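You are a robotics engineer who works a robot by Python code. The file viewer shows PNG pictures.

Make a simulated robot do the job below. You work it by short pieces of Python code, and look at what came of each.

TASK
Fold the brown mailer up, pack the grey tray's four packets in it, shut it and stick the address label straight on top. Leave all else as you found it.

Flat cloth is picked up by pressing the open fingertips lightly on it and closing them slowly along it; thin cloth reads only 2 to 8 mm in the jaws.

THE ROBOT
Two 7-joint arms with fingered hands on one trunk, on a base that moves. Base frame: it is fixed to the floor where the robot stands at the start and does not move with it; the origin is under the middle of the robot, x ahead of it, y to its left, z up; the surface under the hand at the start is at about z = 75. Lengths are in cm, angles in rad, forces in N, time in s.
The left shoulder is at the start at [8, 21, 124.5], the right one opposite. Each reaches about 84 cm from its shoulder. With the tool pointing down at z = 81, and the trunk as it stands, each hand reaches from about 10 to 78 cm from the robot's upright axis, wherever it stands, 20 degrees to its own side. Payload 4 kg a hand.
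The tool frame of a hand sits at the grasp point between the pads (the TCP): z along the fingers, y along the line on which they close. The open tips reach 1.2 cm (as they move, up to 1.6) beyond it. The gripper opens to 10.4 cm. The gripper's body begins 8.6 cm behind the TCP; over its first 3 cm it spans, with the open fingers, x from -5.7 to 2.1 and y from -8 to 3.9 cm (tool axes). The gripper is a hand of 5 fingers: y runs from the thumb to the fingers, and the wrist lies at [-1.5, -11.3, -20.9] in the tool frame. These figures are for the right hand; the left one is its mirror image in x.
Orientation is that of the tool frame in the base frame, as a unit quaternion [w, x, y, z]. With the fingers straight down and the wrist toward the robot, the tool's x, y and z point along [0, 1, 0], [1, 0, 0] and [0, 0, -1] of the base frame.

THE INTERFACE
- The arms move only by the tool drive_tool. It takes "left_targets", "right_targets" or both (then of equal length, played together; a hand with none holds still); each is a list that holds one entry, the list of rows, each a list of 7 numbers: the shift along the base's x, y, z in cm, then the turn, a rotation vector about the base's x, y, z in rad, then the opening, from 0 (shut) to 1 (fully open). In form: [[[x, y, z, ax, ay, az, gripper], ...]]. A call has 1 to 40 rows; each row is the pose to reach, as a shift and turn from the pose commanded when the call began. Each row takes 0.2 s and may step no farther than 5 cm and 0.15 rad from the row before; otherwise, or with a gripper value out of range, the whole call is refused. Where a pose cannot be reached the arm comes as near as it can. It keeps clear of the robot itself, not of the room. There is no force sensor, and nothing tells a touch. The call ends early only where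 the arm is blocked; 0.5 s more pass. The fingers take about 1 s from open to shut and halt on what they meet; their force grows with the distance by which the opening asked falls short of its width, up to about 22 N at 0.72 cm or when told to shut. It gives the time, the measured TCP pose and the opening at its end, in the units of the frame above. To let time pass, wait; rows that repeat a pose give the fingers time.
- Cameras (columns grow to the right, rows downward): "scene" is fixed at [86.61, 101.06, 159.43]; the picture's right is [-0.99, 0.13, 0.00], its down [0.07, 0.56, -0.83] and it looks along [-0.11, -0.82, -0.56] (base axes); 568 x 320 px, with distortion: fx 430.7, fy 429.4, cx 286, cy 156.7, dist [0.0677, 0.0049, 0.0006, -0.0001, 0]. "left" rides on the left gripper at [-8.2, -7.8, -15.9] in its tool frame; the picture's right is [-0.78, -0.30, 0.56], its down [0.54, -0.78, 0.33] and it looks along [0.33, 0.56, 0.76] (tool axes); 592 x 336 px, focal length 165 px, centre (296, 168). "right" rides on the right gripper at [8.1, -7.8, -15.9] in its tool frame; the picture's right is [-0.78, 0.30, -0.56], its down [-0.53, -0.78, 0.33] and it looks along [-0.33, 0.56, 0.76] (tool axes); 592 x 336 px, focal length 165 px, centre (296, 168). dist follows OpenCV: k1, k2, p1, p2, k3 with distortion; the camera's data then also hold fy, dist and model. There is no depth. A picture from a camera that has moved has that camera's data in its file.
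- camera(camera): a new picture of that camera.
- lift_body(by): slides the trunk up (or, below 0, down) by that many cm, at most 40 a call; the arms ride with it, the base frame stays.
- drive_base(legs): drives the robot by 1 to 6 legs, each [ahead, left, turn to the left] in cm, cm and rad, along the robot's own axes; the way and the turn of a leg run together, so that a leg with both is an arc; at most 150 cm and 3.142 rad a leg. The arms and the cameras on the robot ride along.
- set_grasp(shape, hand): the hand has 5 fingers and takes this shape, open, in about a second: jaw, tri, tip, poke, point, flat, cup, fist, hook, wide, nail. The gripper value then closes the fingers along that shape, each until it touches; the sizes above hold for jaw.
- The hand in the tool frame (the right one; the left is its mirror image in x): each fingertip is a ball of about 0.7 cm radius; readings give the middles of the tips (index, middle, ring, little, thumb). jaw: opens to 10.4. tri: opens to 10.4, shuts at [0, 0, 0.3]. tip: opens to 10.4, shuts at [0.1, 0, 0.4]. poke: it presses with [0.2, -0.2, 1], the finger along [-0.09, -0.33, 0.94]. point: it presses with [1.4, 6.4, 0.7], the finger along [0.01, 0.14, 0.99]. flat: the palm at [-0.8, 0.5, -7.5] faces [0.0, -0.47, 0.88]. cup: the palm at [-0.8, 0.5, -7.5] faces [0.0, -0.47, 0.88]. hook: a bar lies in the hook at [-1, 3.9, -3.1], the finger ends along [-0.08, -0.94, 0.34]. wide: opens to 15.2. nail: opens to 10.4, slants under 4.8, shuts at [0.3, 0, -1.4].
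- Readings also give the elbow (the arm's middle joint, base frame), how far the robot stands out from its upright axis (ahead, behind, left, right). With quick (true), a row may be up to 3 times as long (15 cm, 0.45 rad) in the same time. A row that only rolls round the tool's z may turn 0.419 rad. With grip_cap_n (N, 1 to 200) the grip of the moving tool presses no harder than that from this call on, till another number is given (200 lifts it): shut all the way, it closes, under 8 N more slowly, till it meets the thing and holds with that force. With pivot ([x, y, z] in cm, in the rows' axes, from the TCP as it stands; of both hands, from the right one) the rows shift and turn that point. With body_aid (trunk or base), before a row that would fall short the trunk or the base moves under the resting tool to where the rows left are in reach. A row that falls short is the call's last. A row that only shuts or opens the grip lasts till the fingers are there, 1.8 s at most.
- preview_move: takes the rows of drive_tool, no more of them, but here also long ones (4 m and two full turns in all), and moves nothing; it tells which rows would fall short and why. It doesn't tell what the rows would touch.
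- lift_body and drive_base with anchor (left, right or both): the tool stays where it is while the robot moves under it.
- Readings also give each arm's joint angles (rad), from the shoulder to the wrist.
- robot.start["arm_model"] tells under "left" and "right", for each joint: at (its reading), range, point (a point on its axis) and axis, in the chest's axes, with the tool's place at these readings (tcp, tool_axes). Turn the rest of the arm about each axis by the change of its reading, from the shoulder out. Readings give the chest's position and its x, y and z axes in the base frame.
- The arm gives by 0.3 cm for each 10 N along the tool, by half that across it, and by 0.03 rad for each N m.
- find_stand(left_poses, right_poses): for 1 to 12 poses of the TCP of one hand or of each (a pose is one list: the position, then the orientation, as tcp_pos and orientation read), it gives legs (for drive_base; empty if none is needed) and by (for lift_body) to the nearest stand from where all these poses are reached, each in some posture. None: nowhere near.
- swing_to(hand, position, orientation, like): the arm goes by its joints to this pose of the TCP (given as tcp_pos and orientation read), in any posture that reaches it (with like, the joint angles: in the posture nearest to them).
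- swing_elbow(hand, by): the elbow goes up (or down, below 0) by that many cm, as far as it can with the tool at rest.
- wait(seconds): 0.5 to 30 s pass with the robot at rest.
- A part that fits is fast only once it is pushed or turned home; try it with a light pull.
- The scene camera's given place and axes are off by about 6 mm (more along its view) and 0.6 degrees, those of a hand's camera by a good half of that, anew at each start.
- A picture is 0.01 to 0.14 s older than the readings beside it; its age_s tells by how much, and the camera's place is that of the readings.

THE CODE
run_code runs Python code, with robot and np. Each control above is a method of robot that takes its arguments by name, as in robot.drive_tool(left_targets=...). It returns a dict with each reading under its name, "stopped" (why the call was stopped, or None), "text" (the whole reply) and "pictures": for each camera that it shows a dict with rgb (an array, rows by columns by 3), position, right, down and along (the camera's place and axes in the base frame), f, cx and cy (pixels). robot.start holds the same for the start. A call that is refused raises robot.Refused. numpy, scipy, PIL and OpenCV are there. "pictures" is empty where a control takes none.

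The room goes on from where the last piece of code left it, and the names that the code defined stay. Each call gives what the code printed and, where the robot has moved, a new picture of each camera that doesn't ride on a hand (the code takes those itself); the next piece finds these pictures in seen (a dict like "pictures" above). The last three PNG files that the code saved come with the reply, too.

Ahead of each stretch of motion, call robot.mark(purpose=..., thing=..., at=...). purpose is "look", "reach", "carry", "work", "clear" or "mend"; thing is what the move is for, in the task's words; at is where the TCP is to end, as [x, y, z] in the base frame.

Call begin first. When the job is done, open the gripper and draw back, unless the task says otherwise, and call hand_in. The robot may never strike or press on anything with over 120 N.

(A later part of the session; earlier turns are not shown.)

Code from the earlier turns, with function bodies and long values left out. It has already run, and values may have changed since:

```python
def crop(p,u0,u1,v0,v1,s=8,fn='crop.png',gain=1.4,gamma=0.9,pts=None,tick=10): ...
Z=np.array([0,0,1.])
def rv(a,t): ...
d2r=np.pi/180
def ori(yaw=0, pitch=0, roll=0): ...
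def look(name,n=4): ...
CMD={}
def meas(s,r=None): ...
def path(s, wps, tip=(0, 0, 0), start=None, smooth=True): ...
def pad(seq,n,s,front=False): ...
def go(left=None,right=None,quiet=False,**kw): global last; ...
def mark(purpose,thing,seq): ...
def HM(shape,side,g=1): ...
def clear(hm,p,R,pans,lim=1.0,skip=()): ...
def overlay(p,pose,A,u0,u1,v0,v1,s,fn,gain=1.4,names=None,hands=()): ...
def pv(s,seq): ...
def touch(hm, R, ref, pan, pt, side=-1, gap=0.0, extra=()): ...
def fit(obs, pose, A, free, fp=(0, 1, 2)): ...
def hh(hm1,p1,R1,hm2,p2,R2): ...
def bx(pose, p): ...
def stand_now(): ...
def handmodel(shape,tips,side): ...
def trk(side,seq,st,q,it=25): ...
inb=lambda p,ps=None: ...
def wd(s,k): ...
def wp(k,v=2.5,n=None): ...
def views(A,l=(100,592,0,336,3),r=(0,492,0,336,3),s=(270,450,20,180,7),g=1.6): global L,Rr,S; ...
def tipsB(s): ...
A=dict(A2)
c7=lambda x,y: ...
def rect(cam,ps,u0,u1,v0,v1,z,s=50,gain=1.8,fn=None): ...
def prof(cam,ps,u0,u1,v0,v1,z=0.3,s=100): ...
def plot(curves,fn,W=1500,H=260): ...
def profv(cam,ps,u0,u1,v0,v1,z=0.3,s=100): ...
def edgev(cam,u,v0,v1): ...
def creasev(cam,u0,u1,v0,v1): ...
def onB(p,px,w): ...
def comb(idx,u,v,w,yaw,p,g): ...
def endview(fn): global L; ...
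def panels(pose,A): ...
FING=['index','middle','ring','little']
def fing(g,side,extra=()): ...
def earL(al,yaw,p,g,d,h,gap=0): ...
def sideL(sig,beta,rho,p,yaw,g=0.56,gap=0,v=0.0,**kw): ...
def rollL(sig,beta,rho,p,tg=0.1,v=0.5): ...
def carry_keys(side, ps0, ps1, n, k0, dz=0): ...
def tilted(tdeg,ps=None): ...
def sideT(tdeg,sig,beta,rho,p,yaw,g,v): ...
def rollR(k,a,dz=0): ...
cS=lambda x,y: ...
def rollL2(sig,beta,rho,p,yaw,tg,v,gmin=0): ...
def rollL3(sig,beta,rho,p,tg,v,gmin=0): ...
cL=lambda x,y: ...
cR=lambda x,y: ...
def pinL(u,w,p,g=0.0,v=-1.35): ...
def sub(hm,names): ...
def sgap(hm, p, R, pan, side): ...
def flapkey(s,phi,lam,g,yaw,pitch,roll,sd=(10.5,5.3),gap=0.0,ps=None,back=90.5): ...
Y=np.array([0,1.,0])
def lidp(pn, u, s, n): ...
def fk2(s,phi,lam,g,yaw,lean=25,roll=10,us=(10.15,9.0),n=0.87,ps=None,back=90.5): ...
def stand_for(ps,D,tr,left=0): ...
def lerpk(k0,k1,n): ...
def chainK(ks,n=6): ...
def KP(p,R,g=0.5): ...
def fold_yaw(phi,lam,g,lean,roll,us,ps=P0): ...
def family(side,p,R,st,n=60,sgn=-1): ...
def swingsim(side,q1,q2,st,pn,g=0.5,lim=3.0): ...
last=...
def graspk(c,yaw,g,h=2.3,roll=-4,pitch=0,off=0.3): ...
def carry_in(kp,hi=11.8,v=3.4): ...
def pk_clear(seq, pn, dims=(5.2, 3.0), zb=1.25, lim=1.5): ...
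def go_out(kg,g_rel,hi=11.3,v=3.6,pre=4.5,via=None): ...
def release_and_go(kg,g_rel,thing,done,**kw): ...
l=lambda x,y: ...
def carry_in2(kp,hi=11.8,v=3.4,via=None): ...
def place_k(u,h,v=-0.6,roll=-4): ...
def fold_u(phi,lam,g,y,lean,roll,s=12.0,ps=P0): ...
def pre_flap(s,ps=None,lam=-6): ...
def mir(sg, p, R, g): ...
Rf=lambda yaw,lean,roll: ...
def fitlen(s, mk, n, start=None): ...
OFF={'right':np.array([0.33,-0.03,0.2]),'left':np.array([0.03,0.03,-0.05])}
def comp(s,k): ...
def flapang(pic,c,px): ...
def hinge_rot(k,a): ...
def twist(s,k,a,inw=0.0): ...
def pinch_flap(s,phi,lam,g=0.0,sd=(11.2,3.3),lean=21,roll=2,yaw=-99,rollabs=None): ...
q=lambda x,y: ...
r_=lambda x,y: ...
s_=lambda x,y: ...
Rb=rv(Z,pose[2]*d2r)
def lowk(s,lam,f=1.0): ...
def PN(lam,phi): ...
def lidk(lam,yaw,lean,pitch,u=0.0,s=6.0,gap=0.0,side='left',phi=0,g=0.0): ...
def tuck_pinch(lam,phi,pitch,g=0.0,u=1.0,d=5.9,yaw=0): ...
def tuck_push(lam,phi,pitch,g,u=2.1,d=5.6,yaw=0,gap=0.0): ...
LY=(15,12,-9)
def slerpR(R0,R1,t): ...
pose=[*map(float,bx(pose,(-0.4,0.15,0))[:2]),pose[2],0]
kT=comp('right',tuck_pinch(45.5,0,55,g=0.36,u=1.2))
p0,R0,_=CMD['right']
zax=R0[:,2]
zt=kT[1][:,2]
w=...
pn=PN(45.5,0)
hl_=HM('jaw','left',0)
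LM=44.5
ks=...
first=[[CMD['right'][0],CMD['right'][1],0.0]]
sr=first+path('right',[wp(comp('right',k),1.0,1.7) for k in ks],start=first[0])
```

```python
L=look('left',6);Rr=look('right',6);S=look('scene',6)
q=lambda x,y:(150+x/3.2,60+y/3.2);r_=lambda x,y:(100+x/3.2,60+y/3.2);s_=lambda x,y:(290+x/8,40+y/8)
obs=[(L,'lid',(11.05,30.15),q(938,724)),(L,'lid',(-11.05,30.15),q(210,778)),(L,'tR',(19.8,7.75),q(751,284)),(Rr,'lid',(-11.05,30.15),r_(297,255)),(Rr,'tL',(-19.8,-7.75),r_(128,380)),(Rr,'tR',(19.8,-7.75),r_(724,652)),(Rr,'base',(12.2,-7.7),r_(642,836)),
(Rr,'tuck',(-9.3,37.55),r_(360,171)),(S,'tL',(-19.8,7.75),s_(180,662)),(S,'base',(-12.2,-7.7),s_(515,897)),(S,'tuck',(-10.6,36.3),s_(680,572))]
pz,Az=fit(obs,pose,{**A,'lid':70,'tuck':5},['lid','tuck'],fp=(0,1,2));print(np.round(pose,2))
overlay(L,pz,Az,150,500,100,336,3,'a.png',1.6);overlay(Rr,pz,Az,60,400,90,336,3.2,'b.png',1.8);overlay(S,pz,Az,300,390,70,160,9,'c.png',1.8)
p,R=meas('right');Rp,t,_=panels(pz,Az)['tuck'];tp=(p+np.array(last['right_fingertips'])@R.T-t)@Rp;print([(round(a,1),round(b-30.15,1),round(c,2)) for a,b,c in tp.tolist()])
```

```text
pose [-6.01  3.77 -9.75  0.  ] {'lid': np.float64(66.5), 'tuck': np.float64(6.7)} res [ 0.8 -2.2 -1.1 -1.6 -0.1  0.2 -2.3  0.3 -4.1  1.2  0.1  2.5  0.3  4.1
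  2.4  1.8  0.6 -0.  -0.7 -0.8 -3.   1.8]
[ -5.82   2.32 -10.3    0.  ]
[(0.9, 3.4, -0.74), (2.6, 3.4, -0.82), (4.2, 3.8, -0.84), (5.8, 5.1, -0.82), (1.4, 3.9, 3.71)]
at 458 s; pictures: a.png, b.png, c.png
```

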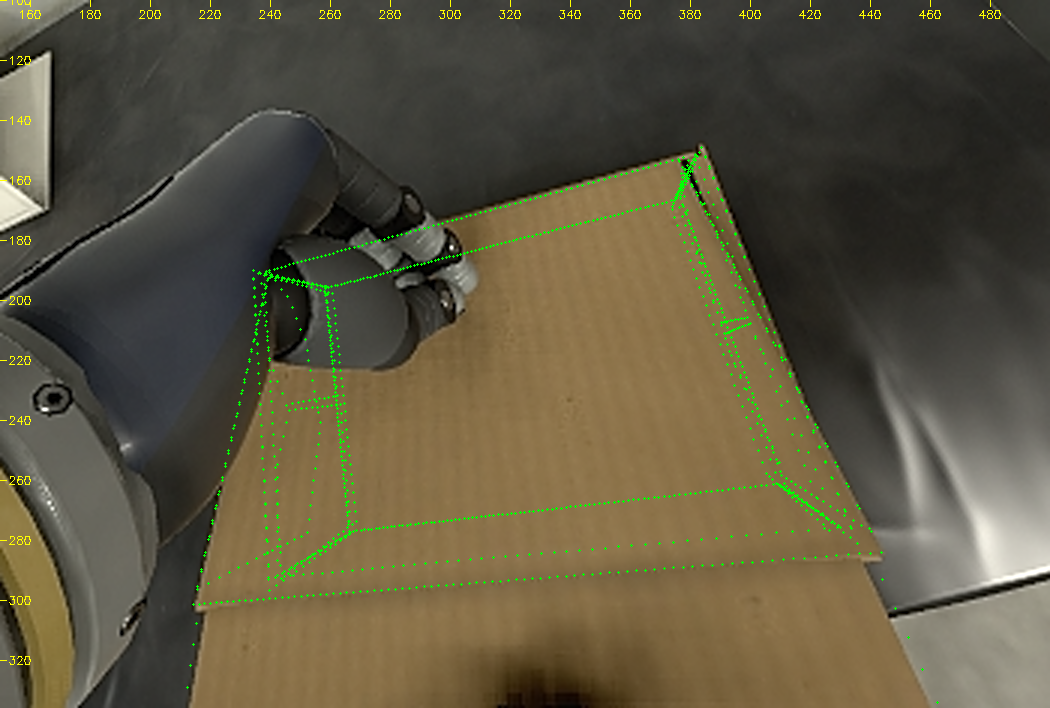

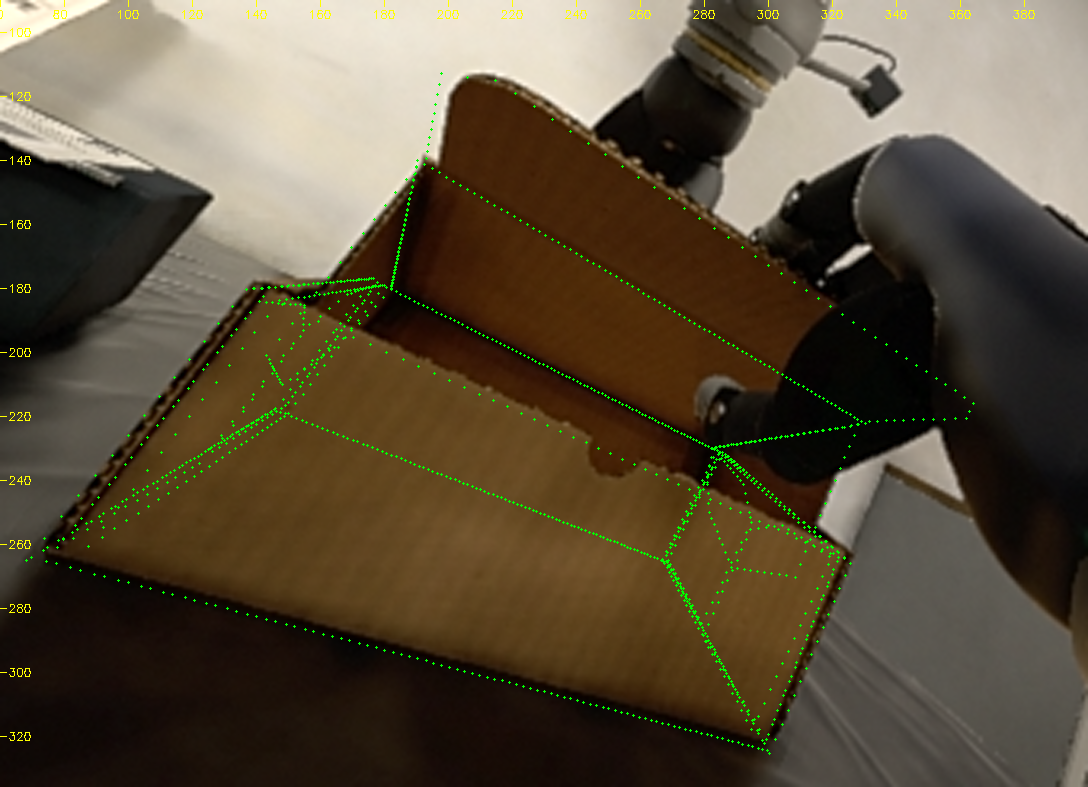

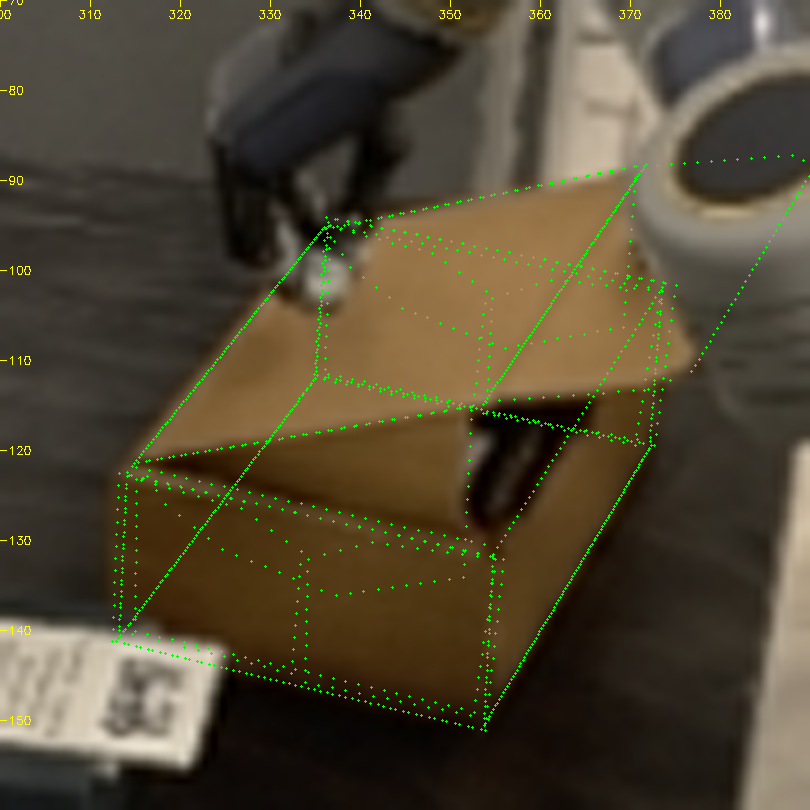

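```python
pose=[-6.1,3.8,-9.9,0];Rb=rv(Z,pose[2]*d2r);A.update(lid=66,tuck=6,front=92.5)
def backk(hgt=6.6,u=1.0,gap=0.1,lam=45):
    R=Rb@rv(Y,-LY[1]*d2r)@ori(LY[0],LY[2]);pn_=PN(lam,0);hm=HM('jaw','left',0)
    tp=np.array(last['left_fingertips']);hm=handmodel('jaw',tp,'left')
    return [touch(sub(hm,FING+['thumb']),R,tp[4],pn_['back'],(u,7.6+hgt),-1,gap),R,0.0],hm
kB,hmL=backk();print(inb(kB[0]).round(2),wd('left',kB),[(lam,clear(hmL,kB[0],kB[1],PN(lam,0),1.0)) for lam in (40,66)],[round(float(sgap(sub(hmL,[f]),kB[0],kB[1],PN(45,0)['back'],-1)[0]),2) for f in ['thumb']+FING])
sl=path('left',[wp(comp('left',[kB[0]+Rb@[0,-1.5,4.6],kB[1],0]),2.5),wp(comp('left',[kB[0]+Rb@[0,0.7,2.0],kB[1],0]),2),wp(comp('left',kB),1.2)])
print(len(sl),pv('left',sl),[clear(hmL,k[0],k[1],PN(64,0),0.7) for k in sl])
TK=[tuck_pinch(65.5,8,86,u=1.2),tuck_pinch(66,19,88,u=1.2),tuck_pinch(61,35,90,u=1.2),tuck_pinch(53,55,90,u=1.2),tuck_pinch(46,74,90,u=1.2),tuck_pinch(43,86,90,u=1.2,g=0.06)]
for k,(lam,phi) in zip(TK,((65.5,8),(66,19),(61,35),(53,55),(46,74),(43,86))):
    hm=HM('jaw','right',max(k[2],0.03));pn_=PN(lam,phi);print(lam,phi,inb(k[0]).round(1),'thumb',np.round(sgap(sub(hm,['thumb']),k[0],k[1],pn_['tuck'],1)[0],2),'fing',np.round(sgap(fing(max(k[2],.03),'right'),k[0],k[1],pn_['tuck'],-1)[0],2),clear(hm,k[0],k[1],pn_,2.0,skip=('tuck',)),'wd %.0f'%wd('right',k))
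print(pv('right',path('right',[wp(k,1.0,2) for k in TK])))
r=trk('right',chainK([CMD['right']]+TK,4),stand_now(),np.array(last['right_joint angles']));print(r)
```

```text
[1.04 8.89 6.83] 56.096174137468715 [(40, ['back-ring 0.1', 'lid-thumb 0.2']), (66, ['back-ring 0.1', 'lid-thumb 0.2'])] [0.16, 0.96, 0.56, 0.07, 0.18]
6 every row is in reach [[], [], [], [], ['back-ring 0.7'], ['back-ring 0.1', 'lid-thumb 0.2']]
65.5 8 [  1.2 -11.9  15.7] thumb 0.09 fing -0.03 [] wd 45
66 19 [  1.2 -12.2  14.4] thumb 0.11 fing 0.01 [] wd 47
61 35 [  1.2 -11.6  14.4] thumb 0.1 fing -0.01 [] wd 48
53 55 [  1.2 -10.2  15. ] thumb -0.12 fing -0.06 [] wd 48
46 74 [ 1.2 -8.6 15.2] thumb -0.43 fing -0.14 [] wd 48
43 86 [ 1.2 -7.5 15. ] thumb -0.51 fing -0.11 [] wd 49
every row is in reach
(np.float64(0.0), np.float64(0.31), 36, array([ 0.59312964,  0.40784465, -1.84874621,  1.09899441, -1.97879582,
       -1.47022417,  2.3777707 ]))
at 458 s; pictures: scene
```

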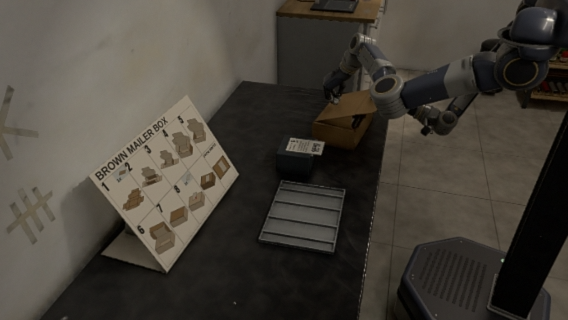

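```python
k0=comp('right',tuck_pinch(64.5,5,86,g=0.2,u=1.2))
mid=[CMD['right'][0]+Rb@[0,-0.5,0.9],slerpR(CMD['right'][1],k0[1],0.25),0.27]
sr=fitlen('right',path('right',[wp(mid,1.0),wp(k0,1.0)]),len(sl))
print([np.round(sgap(fing(k[2],'right'),k[0]+OFF['right'],k[1],PN(65,4)['tuck'],-1)[0],1) for k in sr],[np.round(sgap(sub(HM('jaw','right',k[2]),['thumb']),k[0]+OFF['right'],k[1],PN(65,4)['tuck'],1)[0],1) for k in sr])
sr=sr+[[k0[0],k0[1],0.0]];sl2=sl+[sl[-1]]
mark('mend','brown mailer: hold the box from behind and pinch the tuck flap',sr)
go(sl2,sr,grip_cap_n=200)
print(tipsB('left'),tipsB('right'))
A.update(lid=64.5,tuck=10)
views(A,l=(150,500,100,336,3.2),r=(60,400,60,336,3.2),s=(300,390,70,160,9),g=1.8)
```

```text
[np.float64(-0.8), np.float64(-0.4), np.float64(-0.2), np.float64(0.1), np.float64(0.4), np.float64(0.7)] [np.float64(3.4), np.float64(3.0), np.float64(2.5), np.float64(2.0), np.float64(1.4), np.float64(0.8)]
stopped: None t 462.1
left [-3.66 12.31  6.92] y [-0.05  0.98 -0.21] z [ 0.21 -0.19 -0.96] w 0.0 q [-0.06  1.15 -1.16  0.62  0.71 -1.05  1.12] elb [-33. -12.  32.]
right [-6.95 -7.96 16.36] y [0.02 0.06 1.  ] z [ 0.18  0.98 -0.06] w 0.17 q [ 0.71  0.54 -2.22  1.35 -1.74 -1.6   2.18] elb [ 15. -42.  20.]
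left err [-0.09 -0.04  0.04] 0.004 tips [[-0.57, -0.01, 0.36], [1.11, 0.69, 0.52], [2.71, 0.07, -0.07], [4.26, 0.63, -1.16], [0.42, 0.34, 0.08]]
right err [0.38 0.09 0.18] 0.01 tips [[0.59, 1.11, 0.41], [-1.08, 1.16, 0.33], [-2.77, 1.24, -0.01], [-4.21, 1.26, -1.29], [0.16, -0.22, 0.2]]
[[ 1.57  8.88  6.69]
 [-0.13  9.1   6.06]
 [-1.65  8.19  6.43]
 [-3.51  8.49  7.05]
 [ 0.49  9.01  6.69]] [[  0.6  -11.24  17.44]
 [  2.27 -11.33  17.49]
 [  3.96 -11.68  17.58]
 [  5.39 -12.97  17.68]
 [  1.02 -11.54  16.13]]
at 463 s; pictures: scene, a.png, b.png, c.png
```

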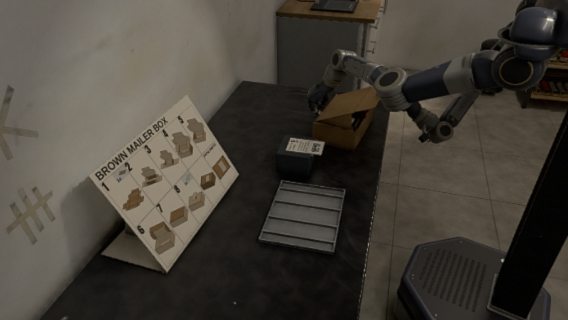

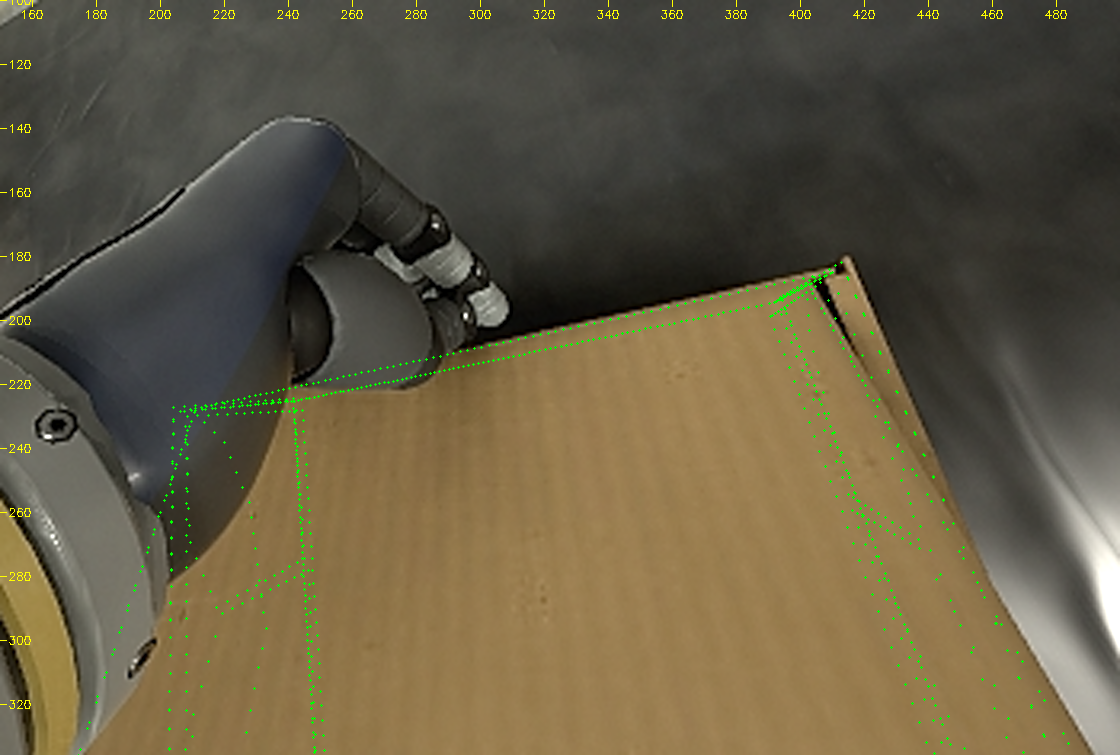

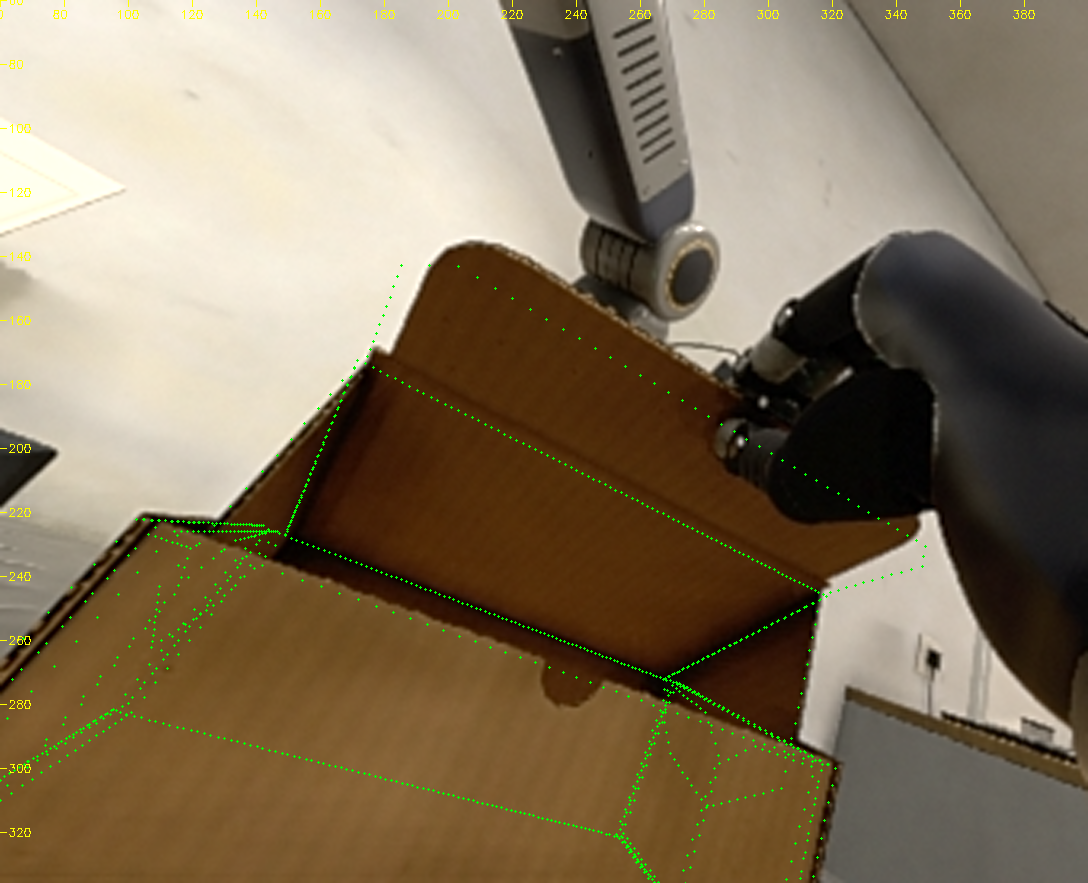

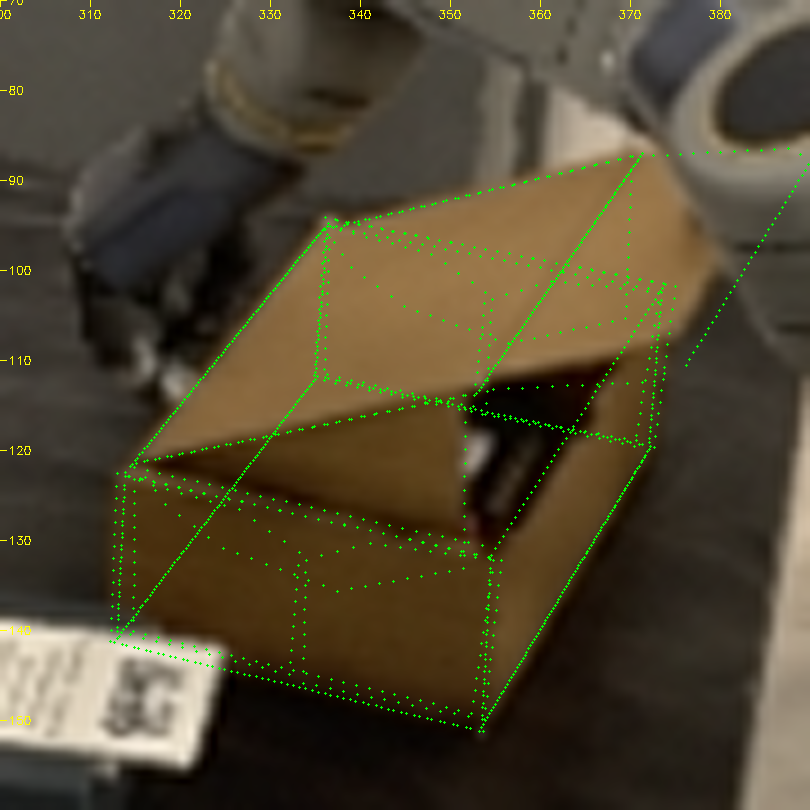

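```python
import inspect
A['tuck']=2;A['lid']=64
views(A)
print(tipsB('right'));print(tipsB('left'))
for k in TK: print(inb(k[0]).round(2))
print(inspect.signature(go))
```

```text
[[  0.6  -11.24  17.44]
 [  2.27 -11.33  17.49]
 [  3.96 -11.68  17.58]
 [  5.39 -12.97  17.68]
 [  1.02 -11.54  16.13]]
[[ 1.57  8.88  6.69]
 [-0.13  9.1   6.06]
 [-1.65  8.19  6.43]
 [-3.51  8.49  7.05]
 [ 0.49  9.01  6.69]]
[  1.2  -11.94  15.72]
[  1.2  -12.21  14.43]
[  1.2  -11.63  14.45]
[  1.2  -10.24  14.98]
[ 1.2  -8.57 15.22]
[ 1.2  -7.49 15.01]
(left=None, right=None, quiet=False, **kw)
at 465 s; pictures: a.png, b.png, c.png
```

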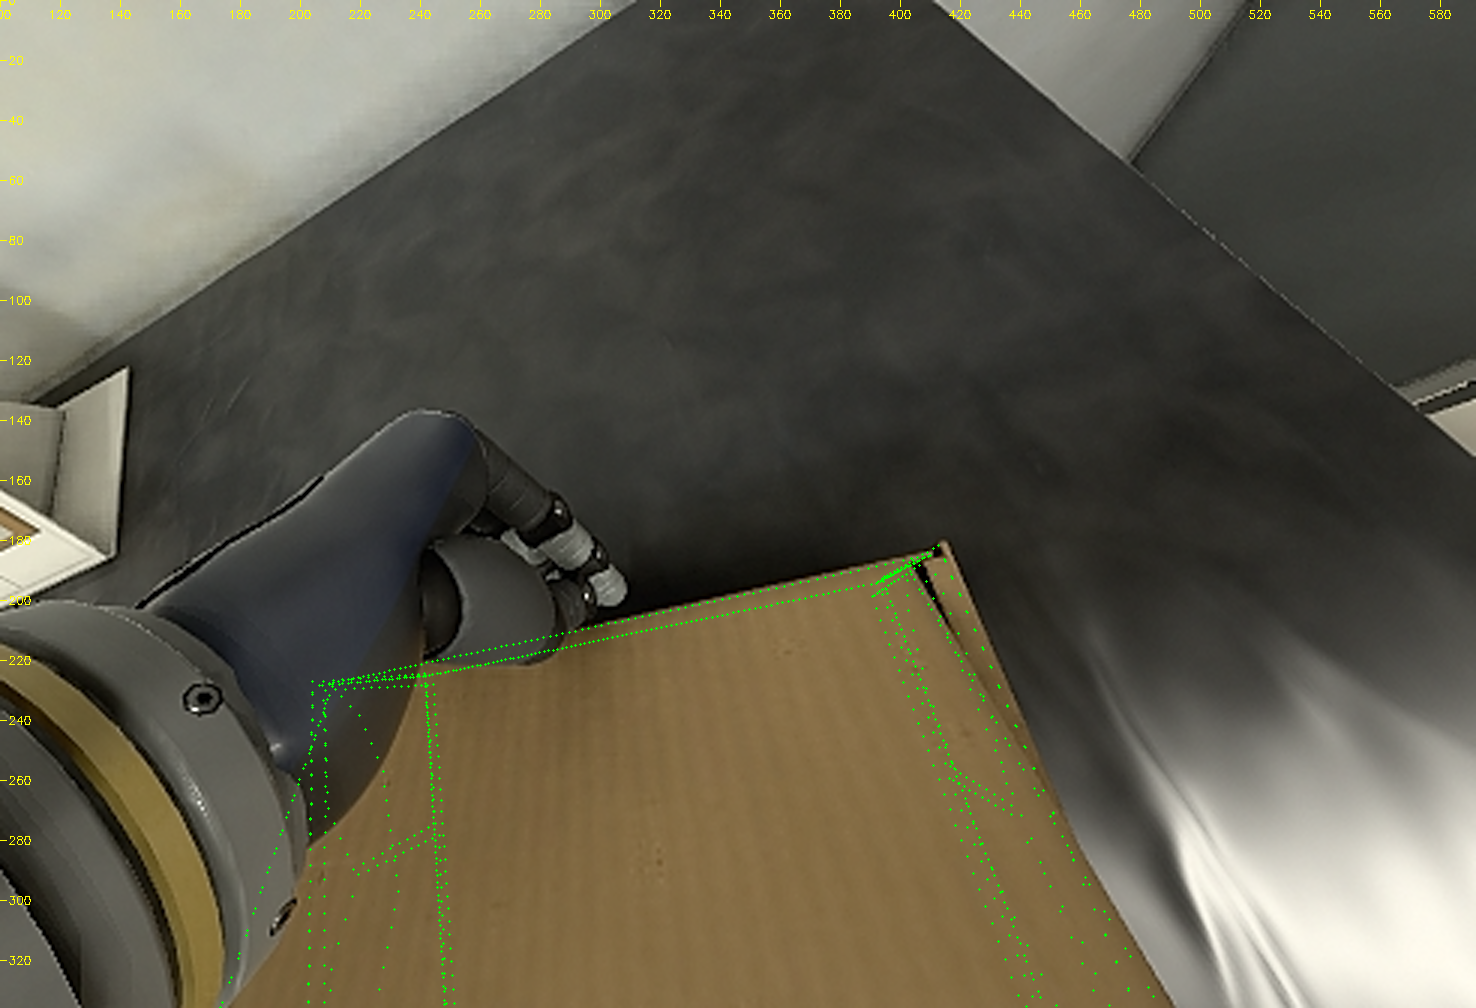

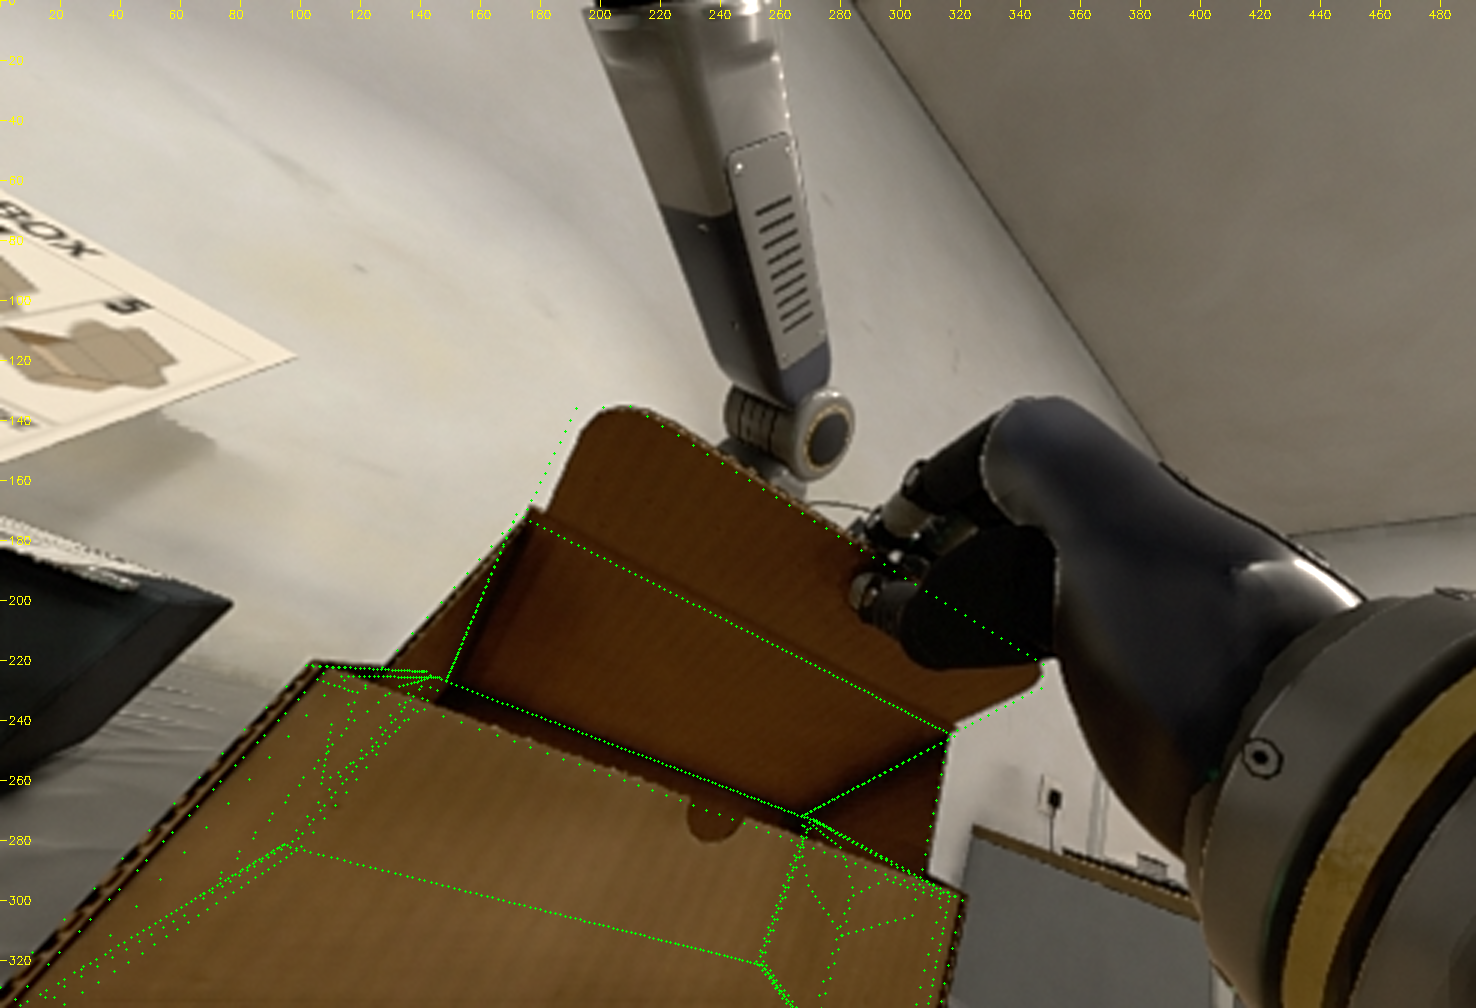

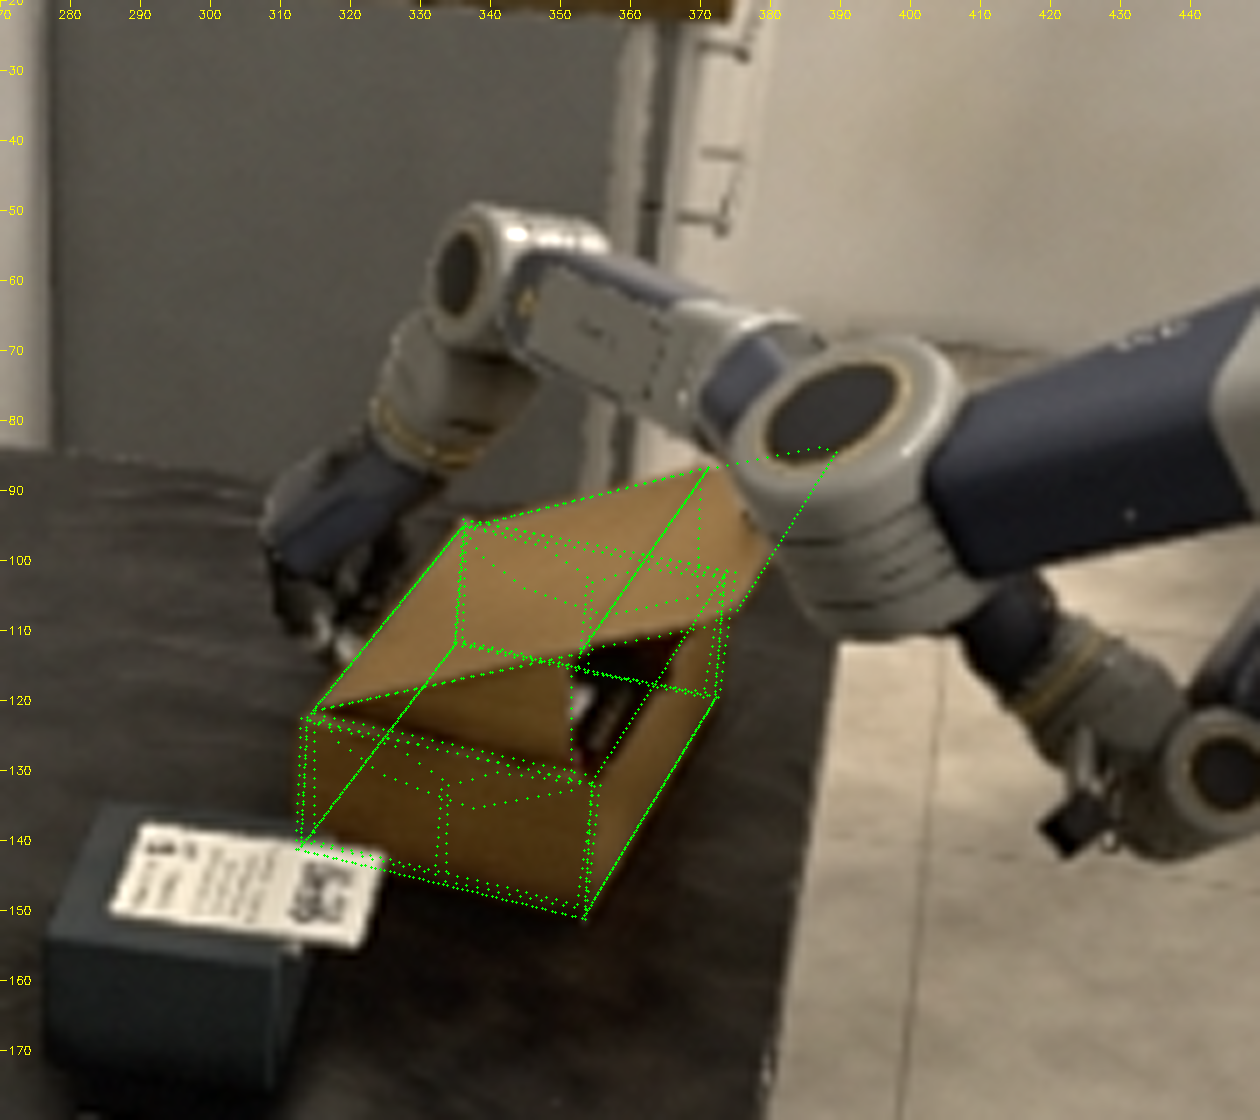

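```python
kB2=[CMD['left'][0]+Rb@np.array([0,-0.35,0]),CMD['left'][1],0.0]
ks=[comp('right',k) for k in TK[:4]]
sr=path('right',[wp(k,0.8) for k in ks[:3]]+[wp(comp('right',tuck_pinch(57,46,90,u=1.2)),0.8)])
sl=pad(path('left',[wp(kB2,0.2)]),len(sr))
print(len(sr),pv('right',sr))
mark('work','tuck flap of the mailer',sr)
go(sl,sr)
A['lid']=57;A['tuck']=46
views(A)
print(tipsB('right'));print(tipsB('left'))
```

```text
Traceback (most recent call last):
  File "code305", line 4, in <module>
    sl=pad(path('left',[wp(kB2,0.2)]),len(sr))
TypeError: pad() missing 1 required positional argument: 's'
at 465 s; pictures: none, as the robot has not moved
```

```python
sl=pad(path('left',[wp(kB2,0.2)]),len(sr),'left')
print(len(sr),pv('right',sr))
mark('work','tuck flap of the mailer',sr)
go(sl,sr)
A['lid']=57;A['tuck']=46
views(A)
print(tipsB('right'));print(tipsB('left'))
```

```text
5 every row is in reach
stopped: None t 468.6
left [-3.95 12.36  7.2 ] y [-0.04  0.98 -0.2 ] z [ 0.22 -0.19 -0.96] w 0.0 q [-0.04  1.15 -1.16  0.63  0.71 -1.06  1.12] elb [-34. -13.  32.]
right [-7.13 -7.74 14.9 ] y [ 0.01 -0.01  1.  ] z [0.17 0.98 0.01] w 0.18 q [ 0.62  0.49 -2.13  1.18 -1.81 -1.67  2.27] elb [ 13. -42.  19.]
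left err [-0.32  0.35  0.32] 0.01 tips [[-0.57, -0.01, 0.36], [1.11, 0.84, 0.46], [2.68, 0.47, 0.12], [4.19, 0.7, -1.2], [0.33, 0.54, -0.02]]
right err [ 0.07 -0.4   0.45] 0.01 tips [[0.62, 0.97, 0.35], [-1.03, 0.96, 0.4], [-2.77, 1.24, -0.01], [-4.15, 1.46, -1.15], [0.16, -0.22, 0.2]]
[[  0.36 -11.2   15.88]
 [  2.01 -11.15  15.85]
 [  3.75 -11.57  16.12]
 [  5.13 -12.71  16.32]
 [  0.81 -11.34  14.68]]
[[ 1.27  8.89  6.97]
 [-0.47  9.26  6.37]
 [-1.96  8.56  6.45]
 [-3.76  8.59  7.36]
 [ 0.21  9.24  7.04]]
at 469 s; pictures: scene, a.png, b.png, c.png
```

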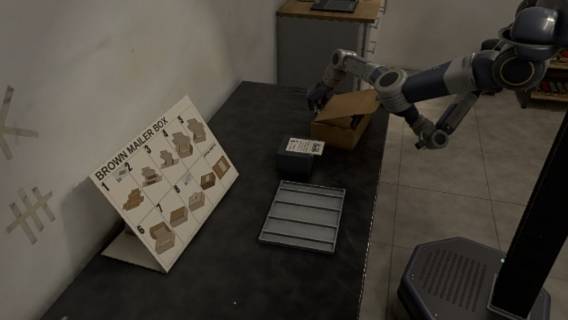

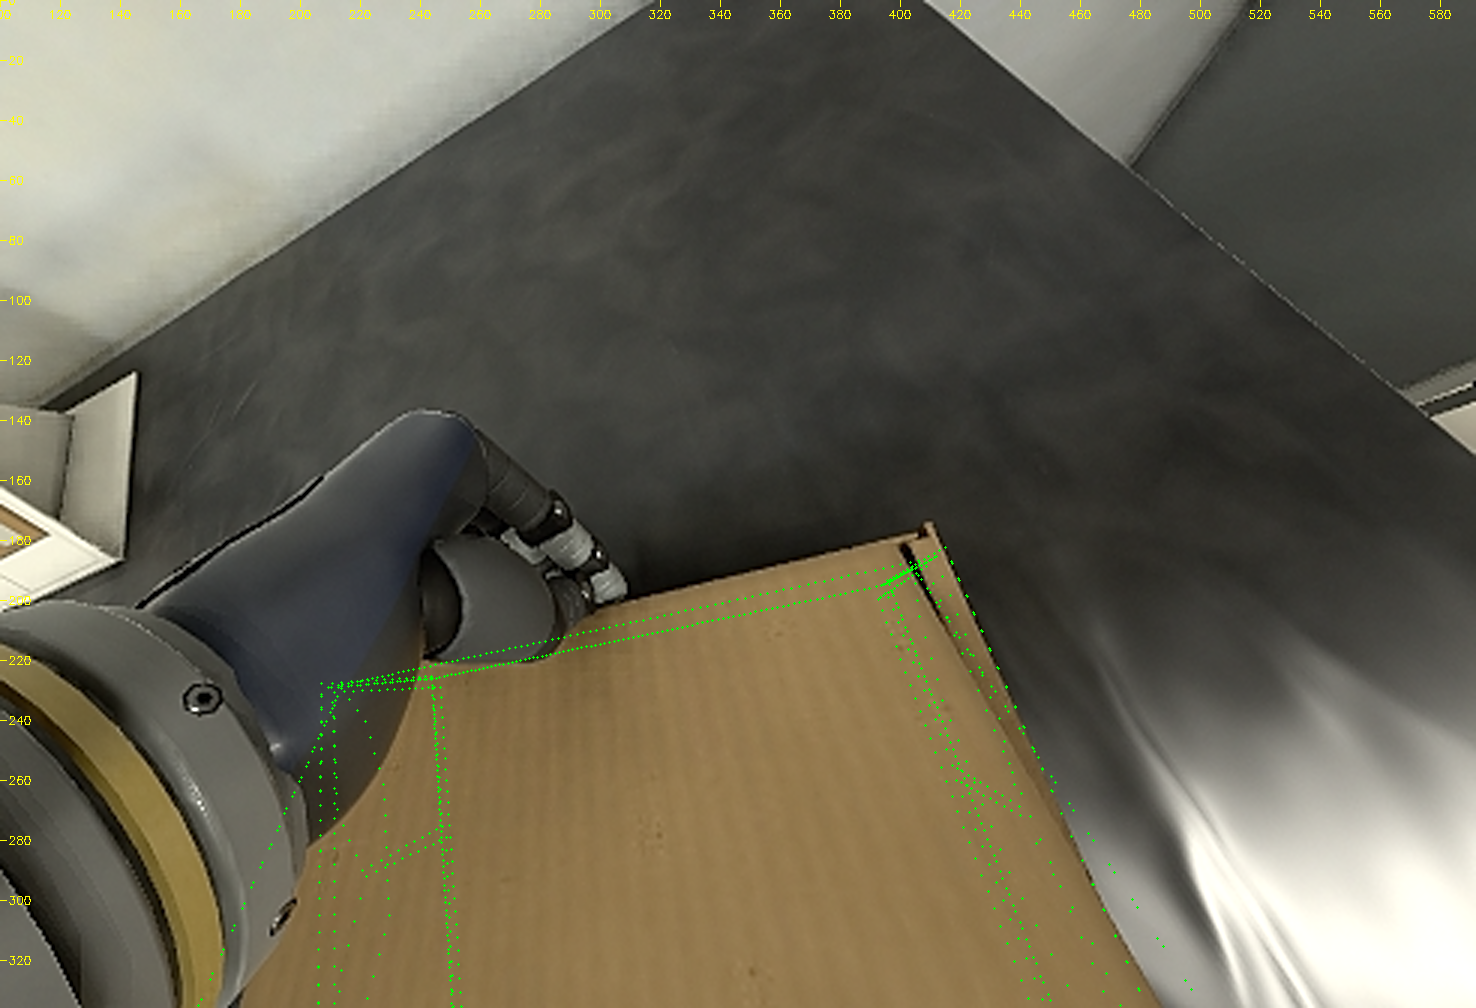

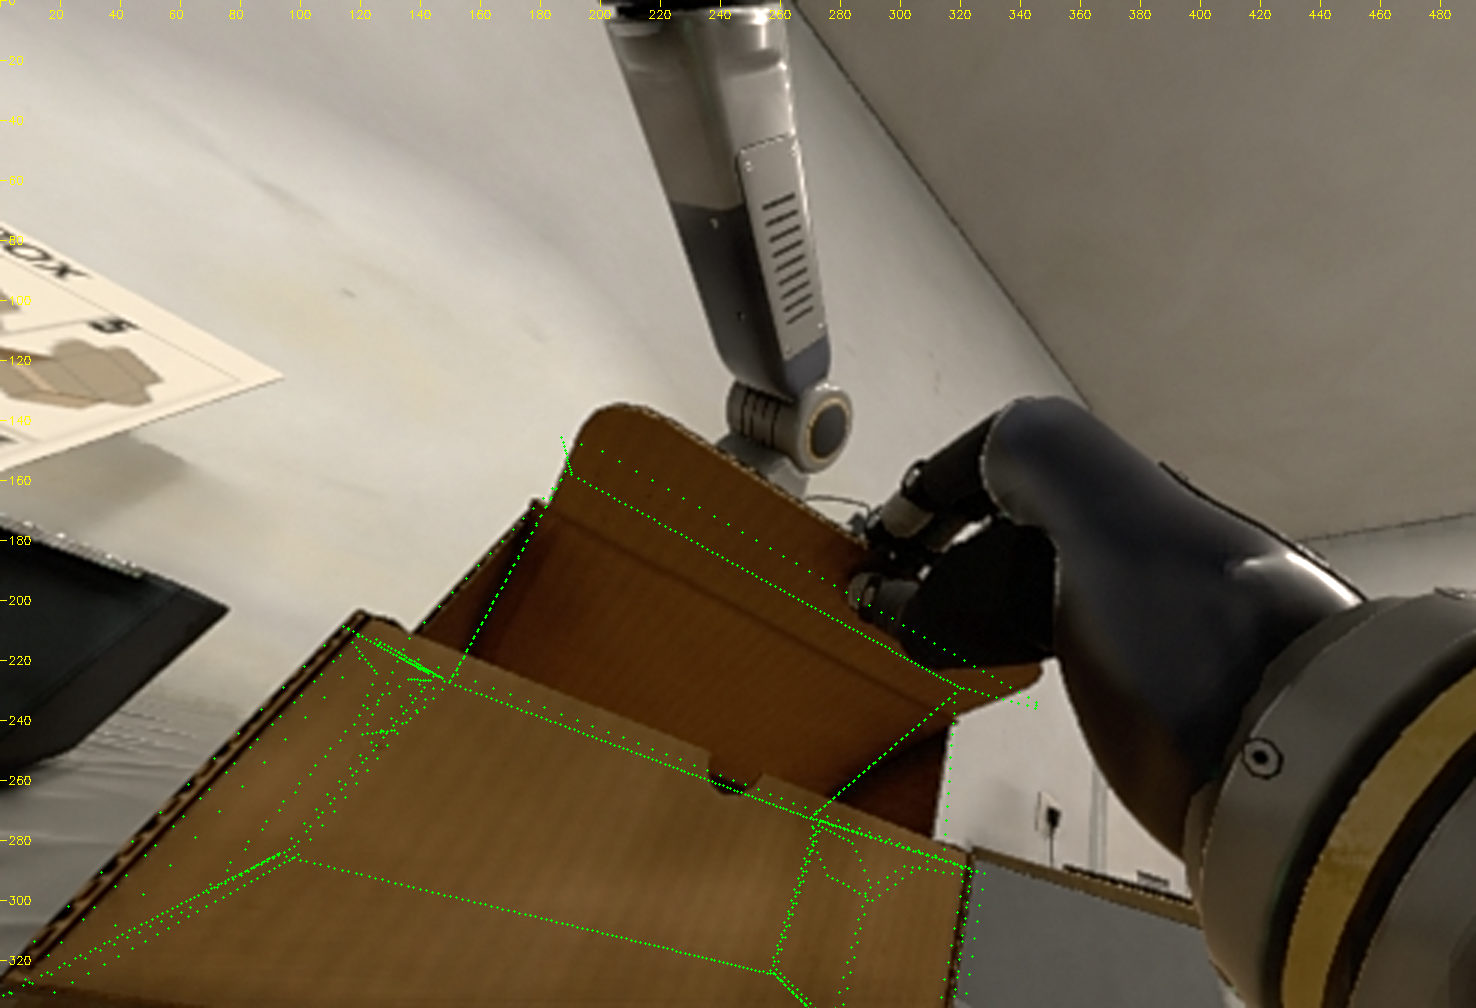

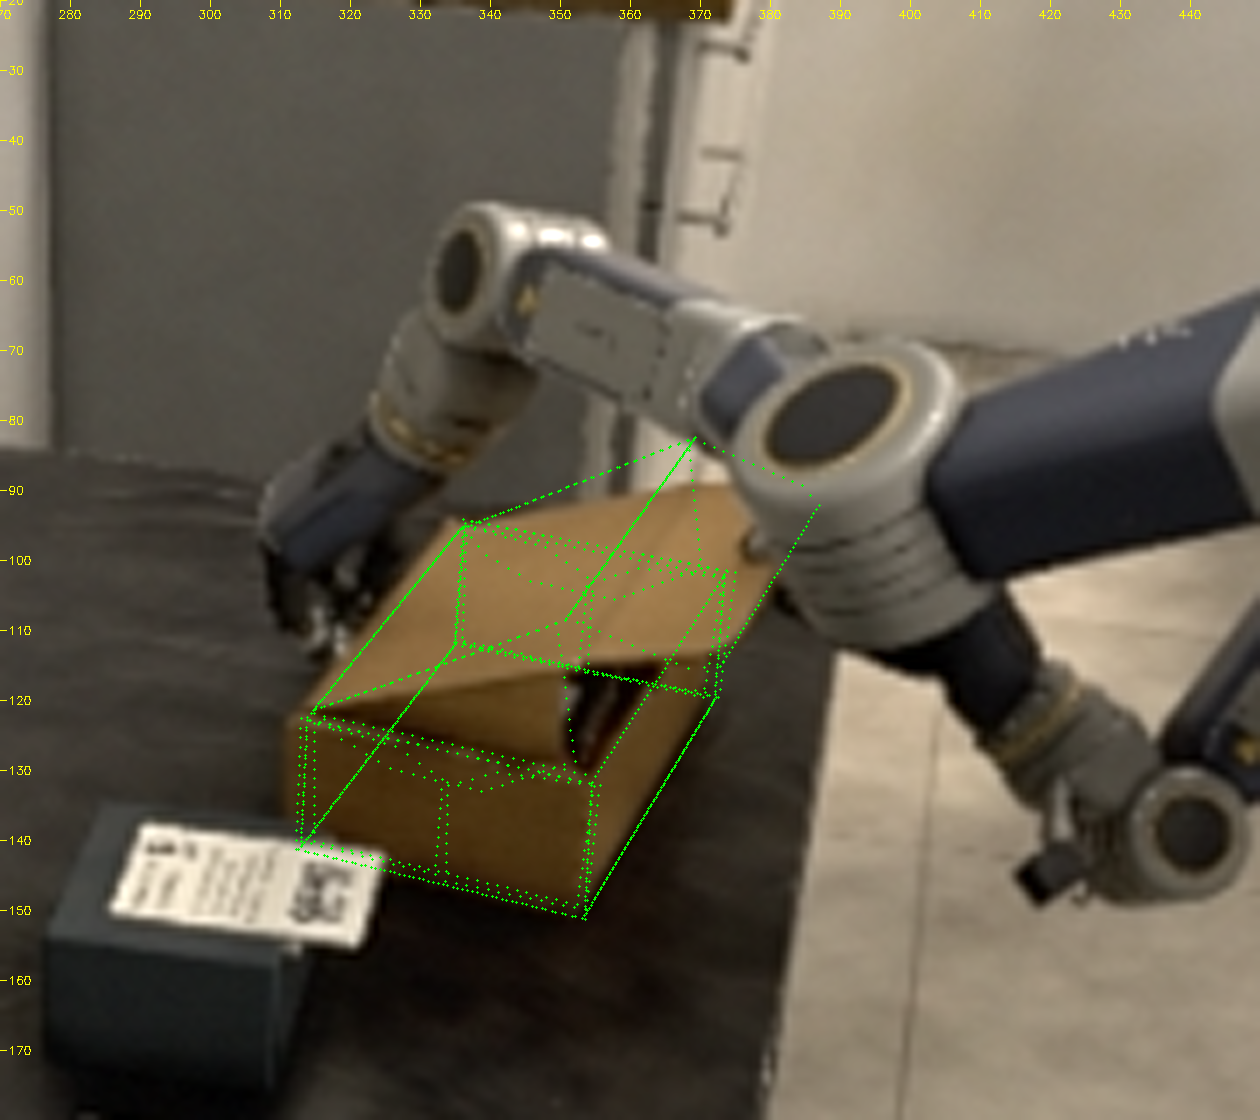

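```python
crop(Rr,100,360,120,300,s=6,fn='a.png',gain=2.2)
crop(S,300,410,70,160,s=12,fn='b.png',gain=2.0)
crop(Rr,260,360,150,250,s=12,fn='c.png',gain=3.5,gamma=0.7)
```

```text
at 469 s; pictures: a.png, b.png, c.png
```

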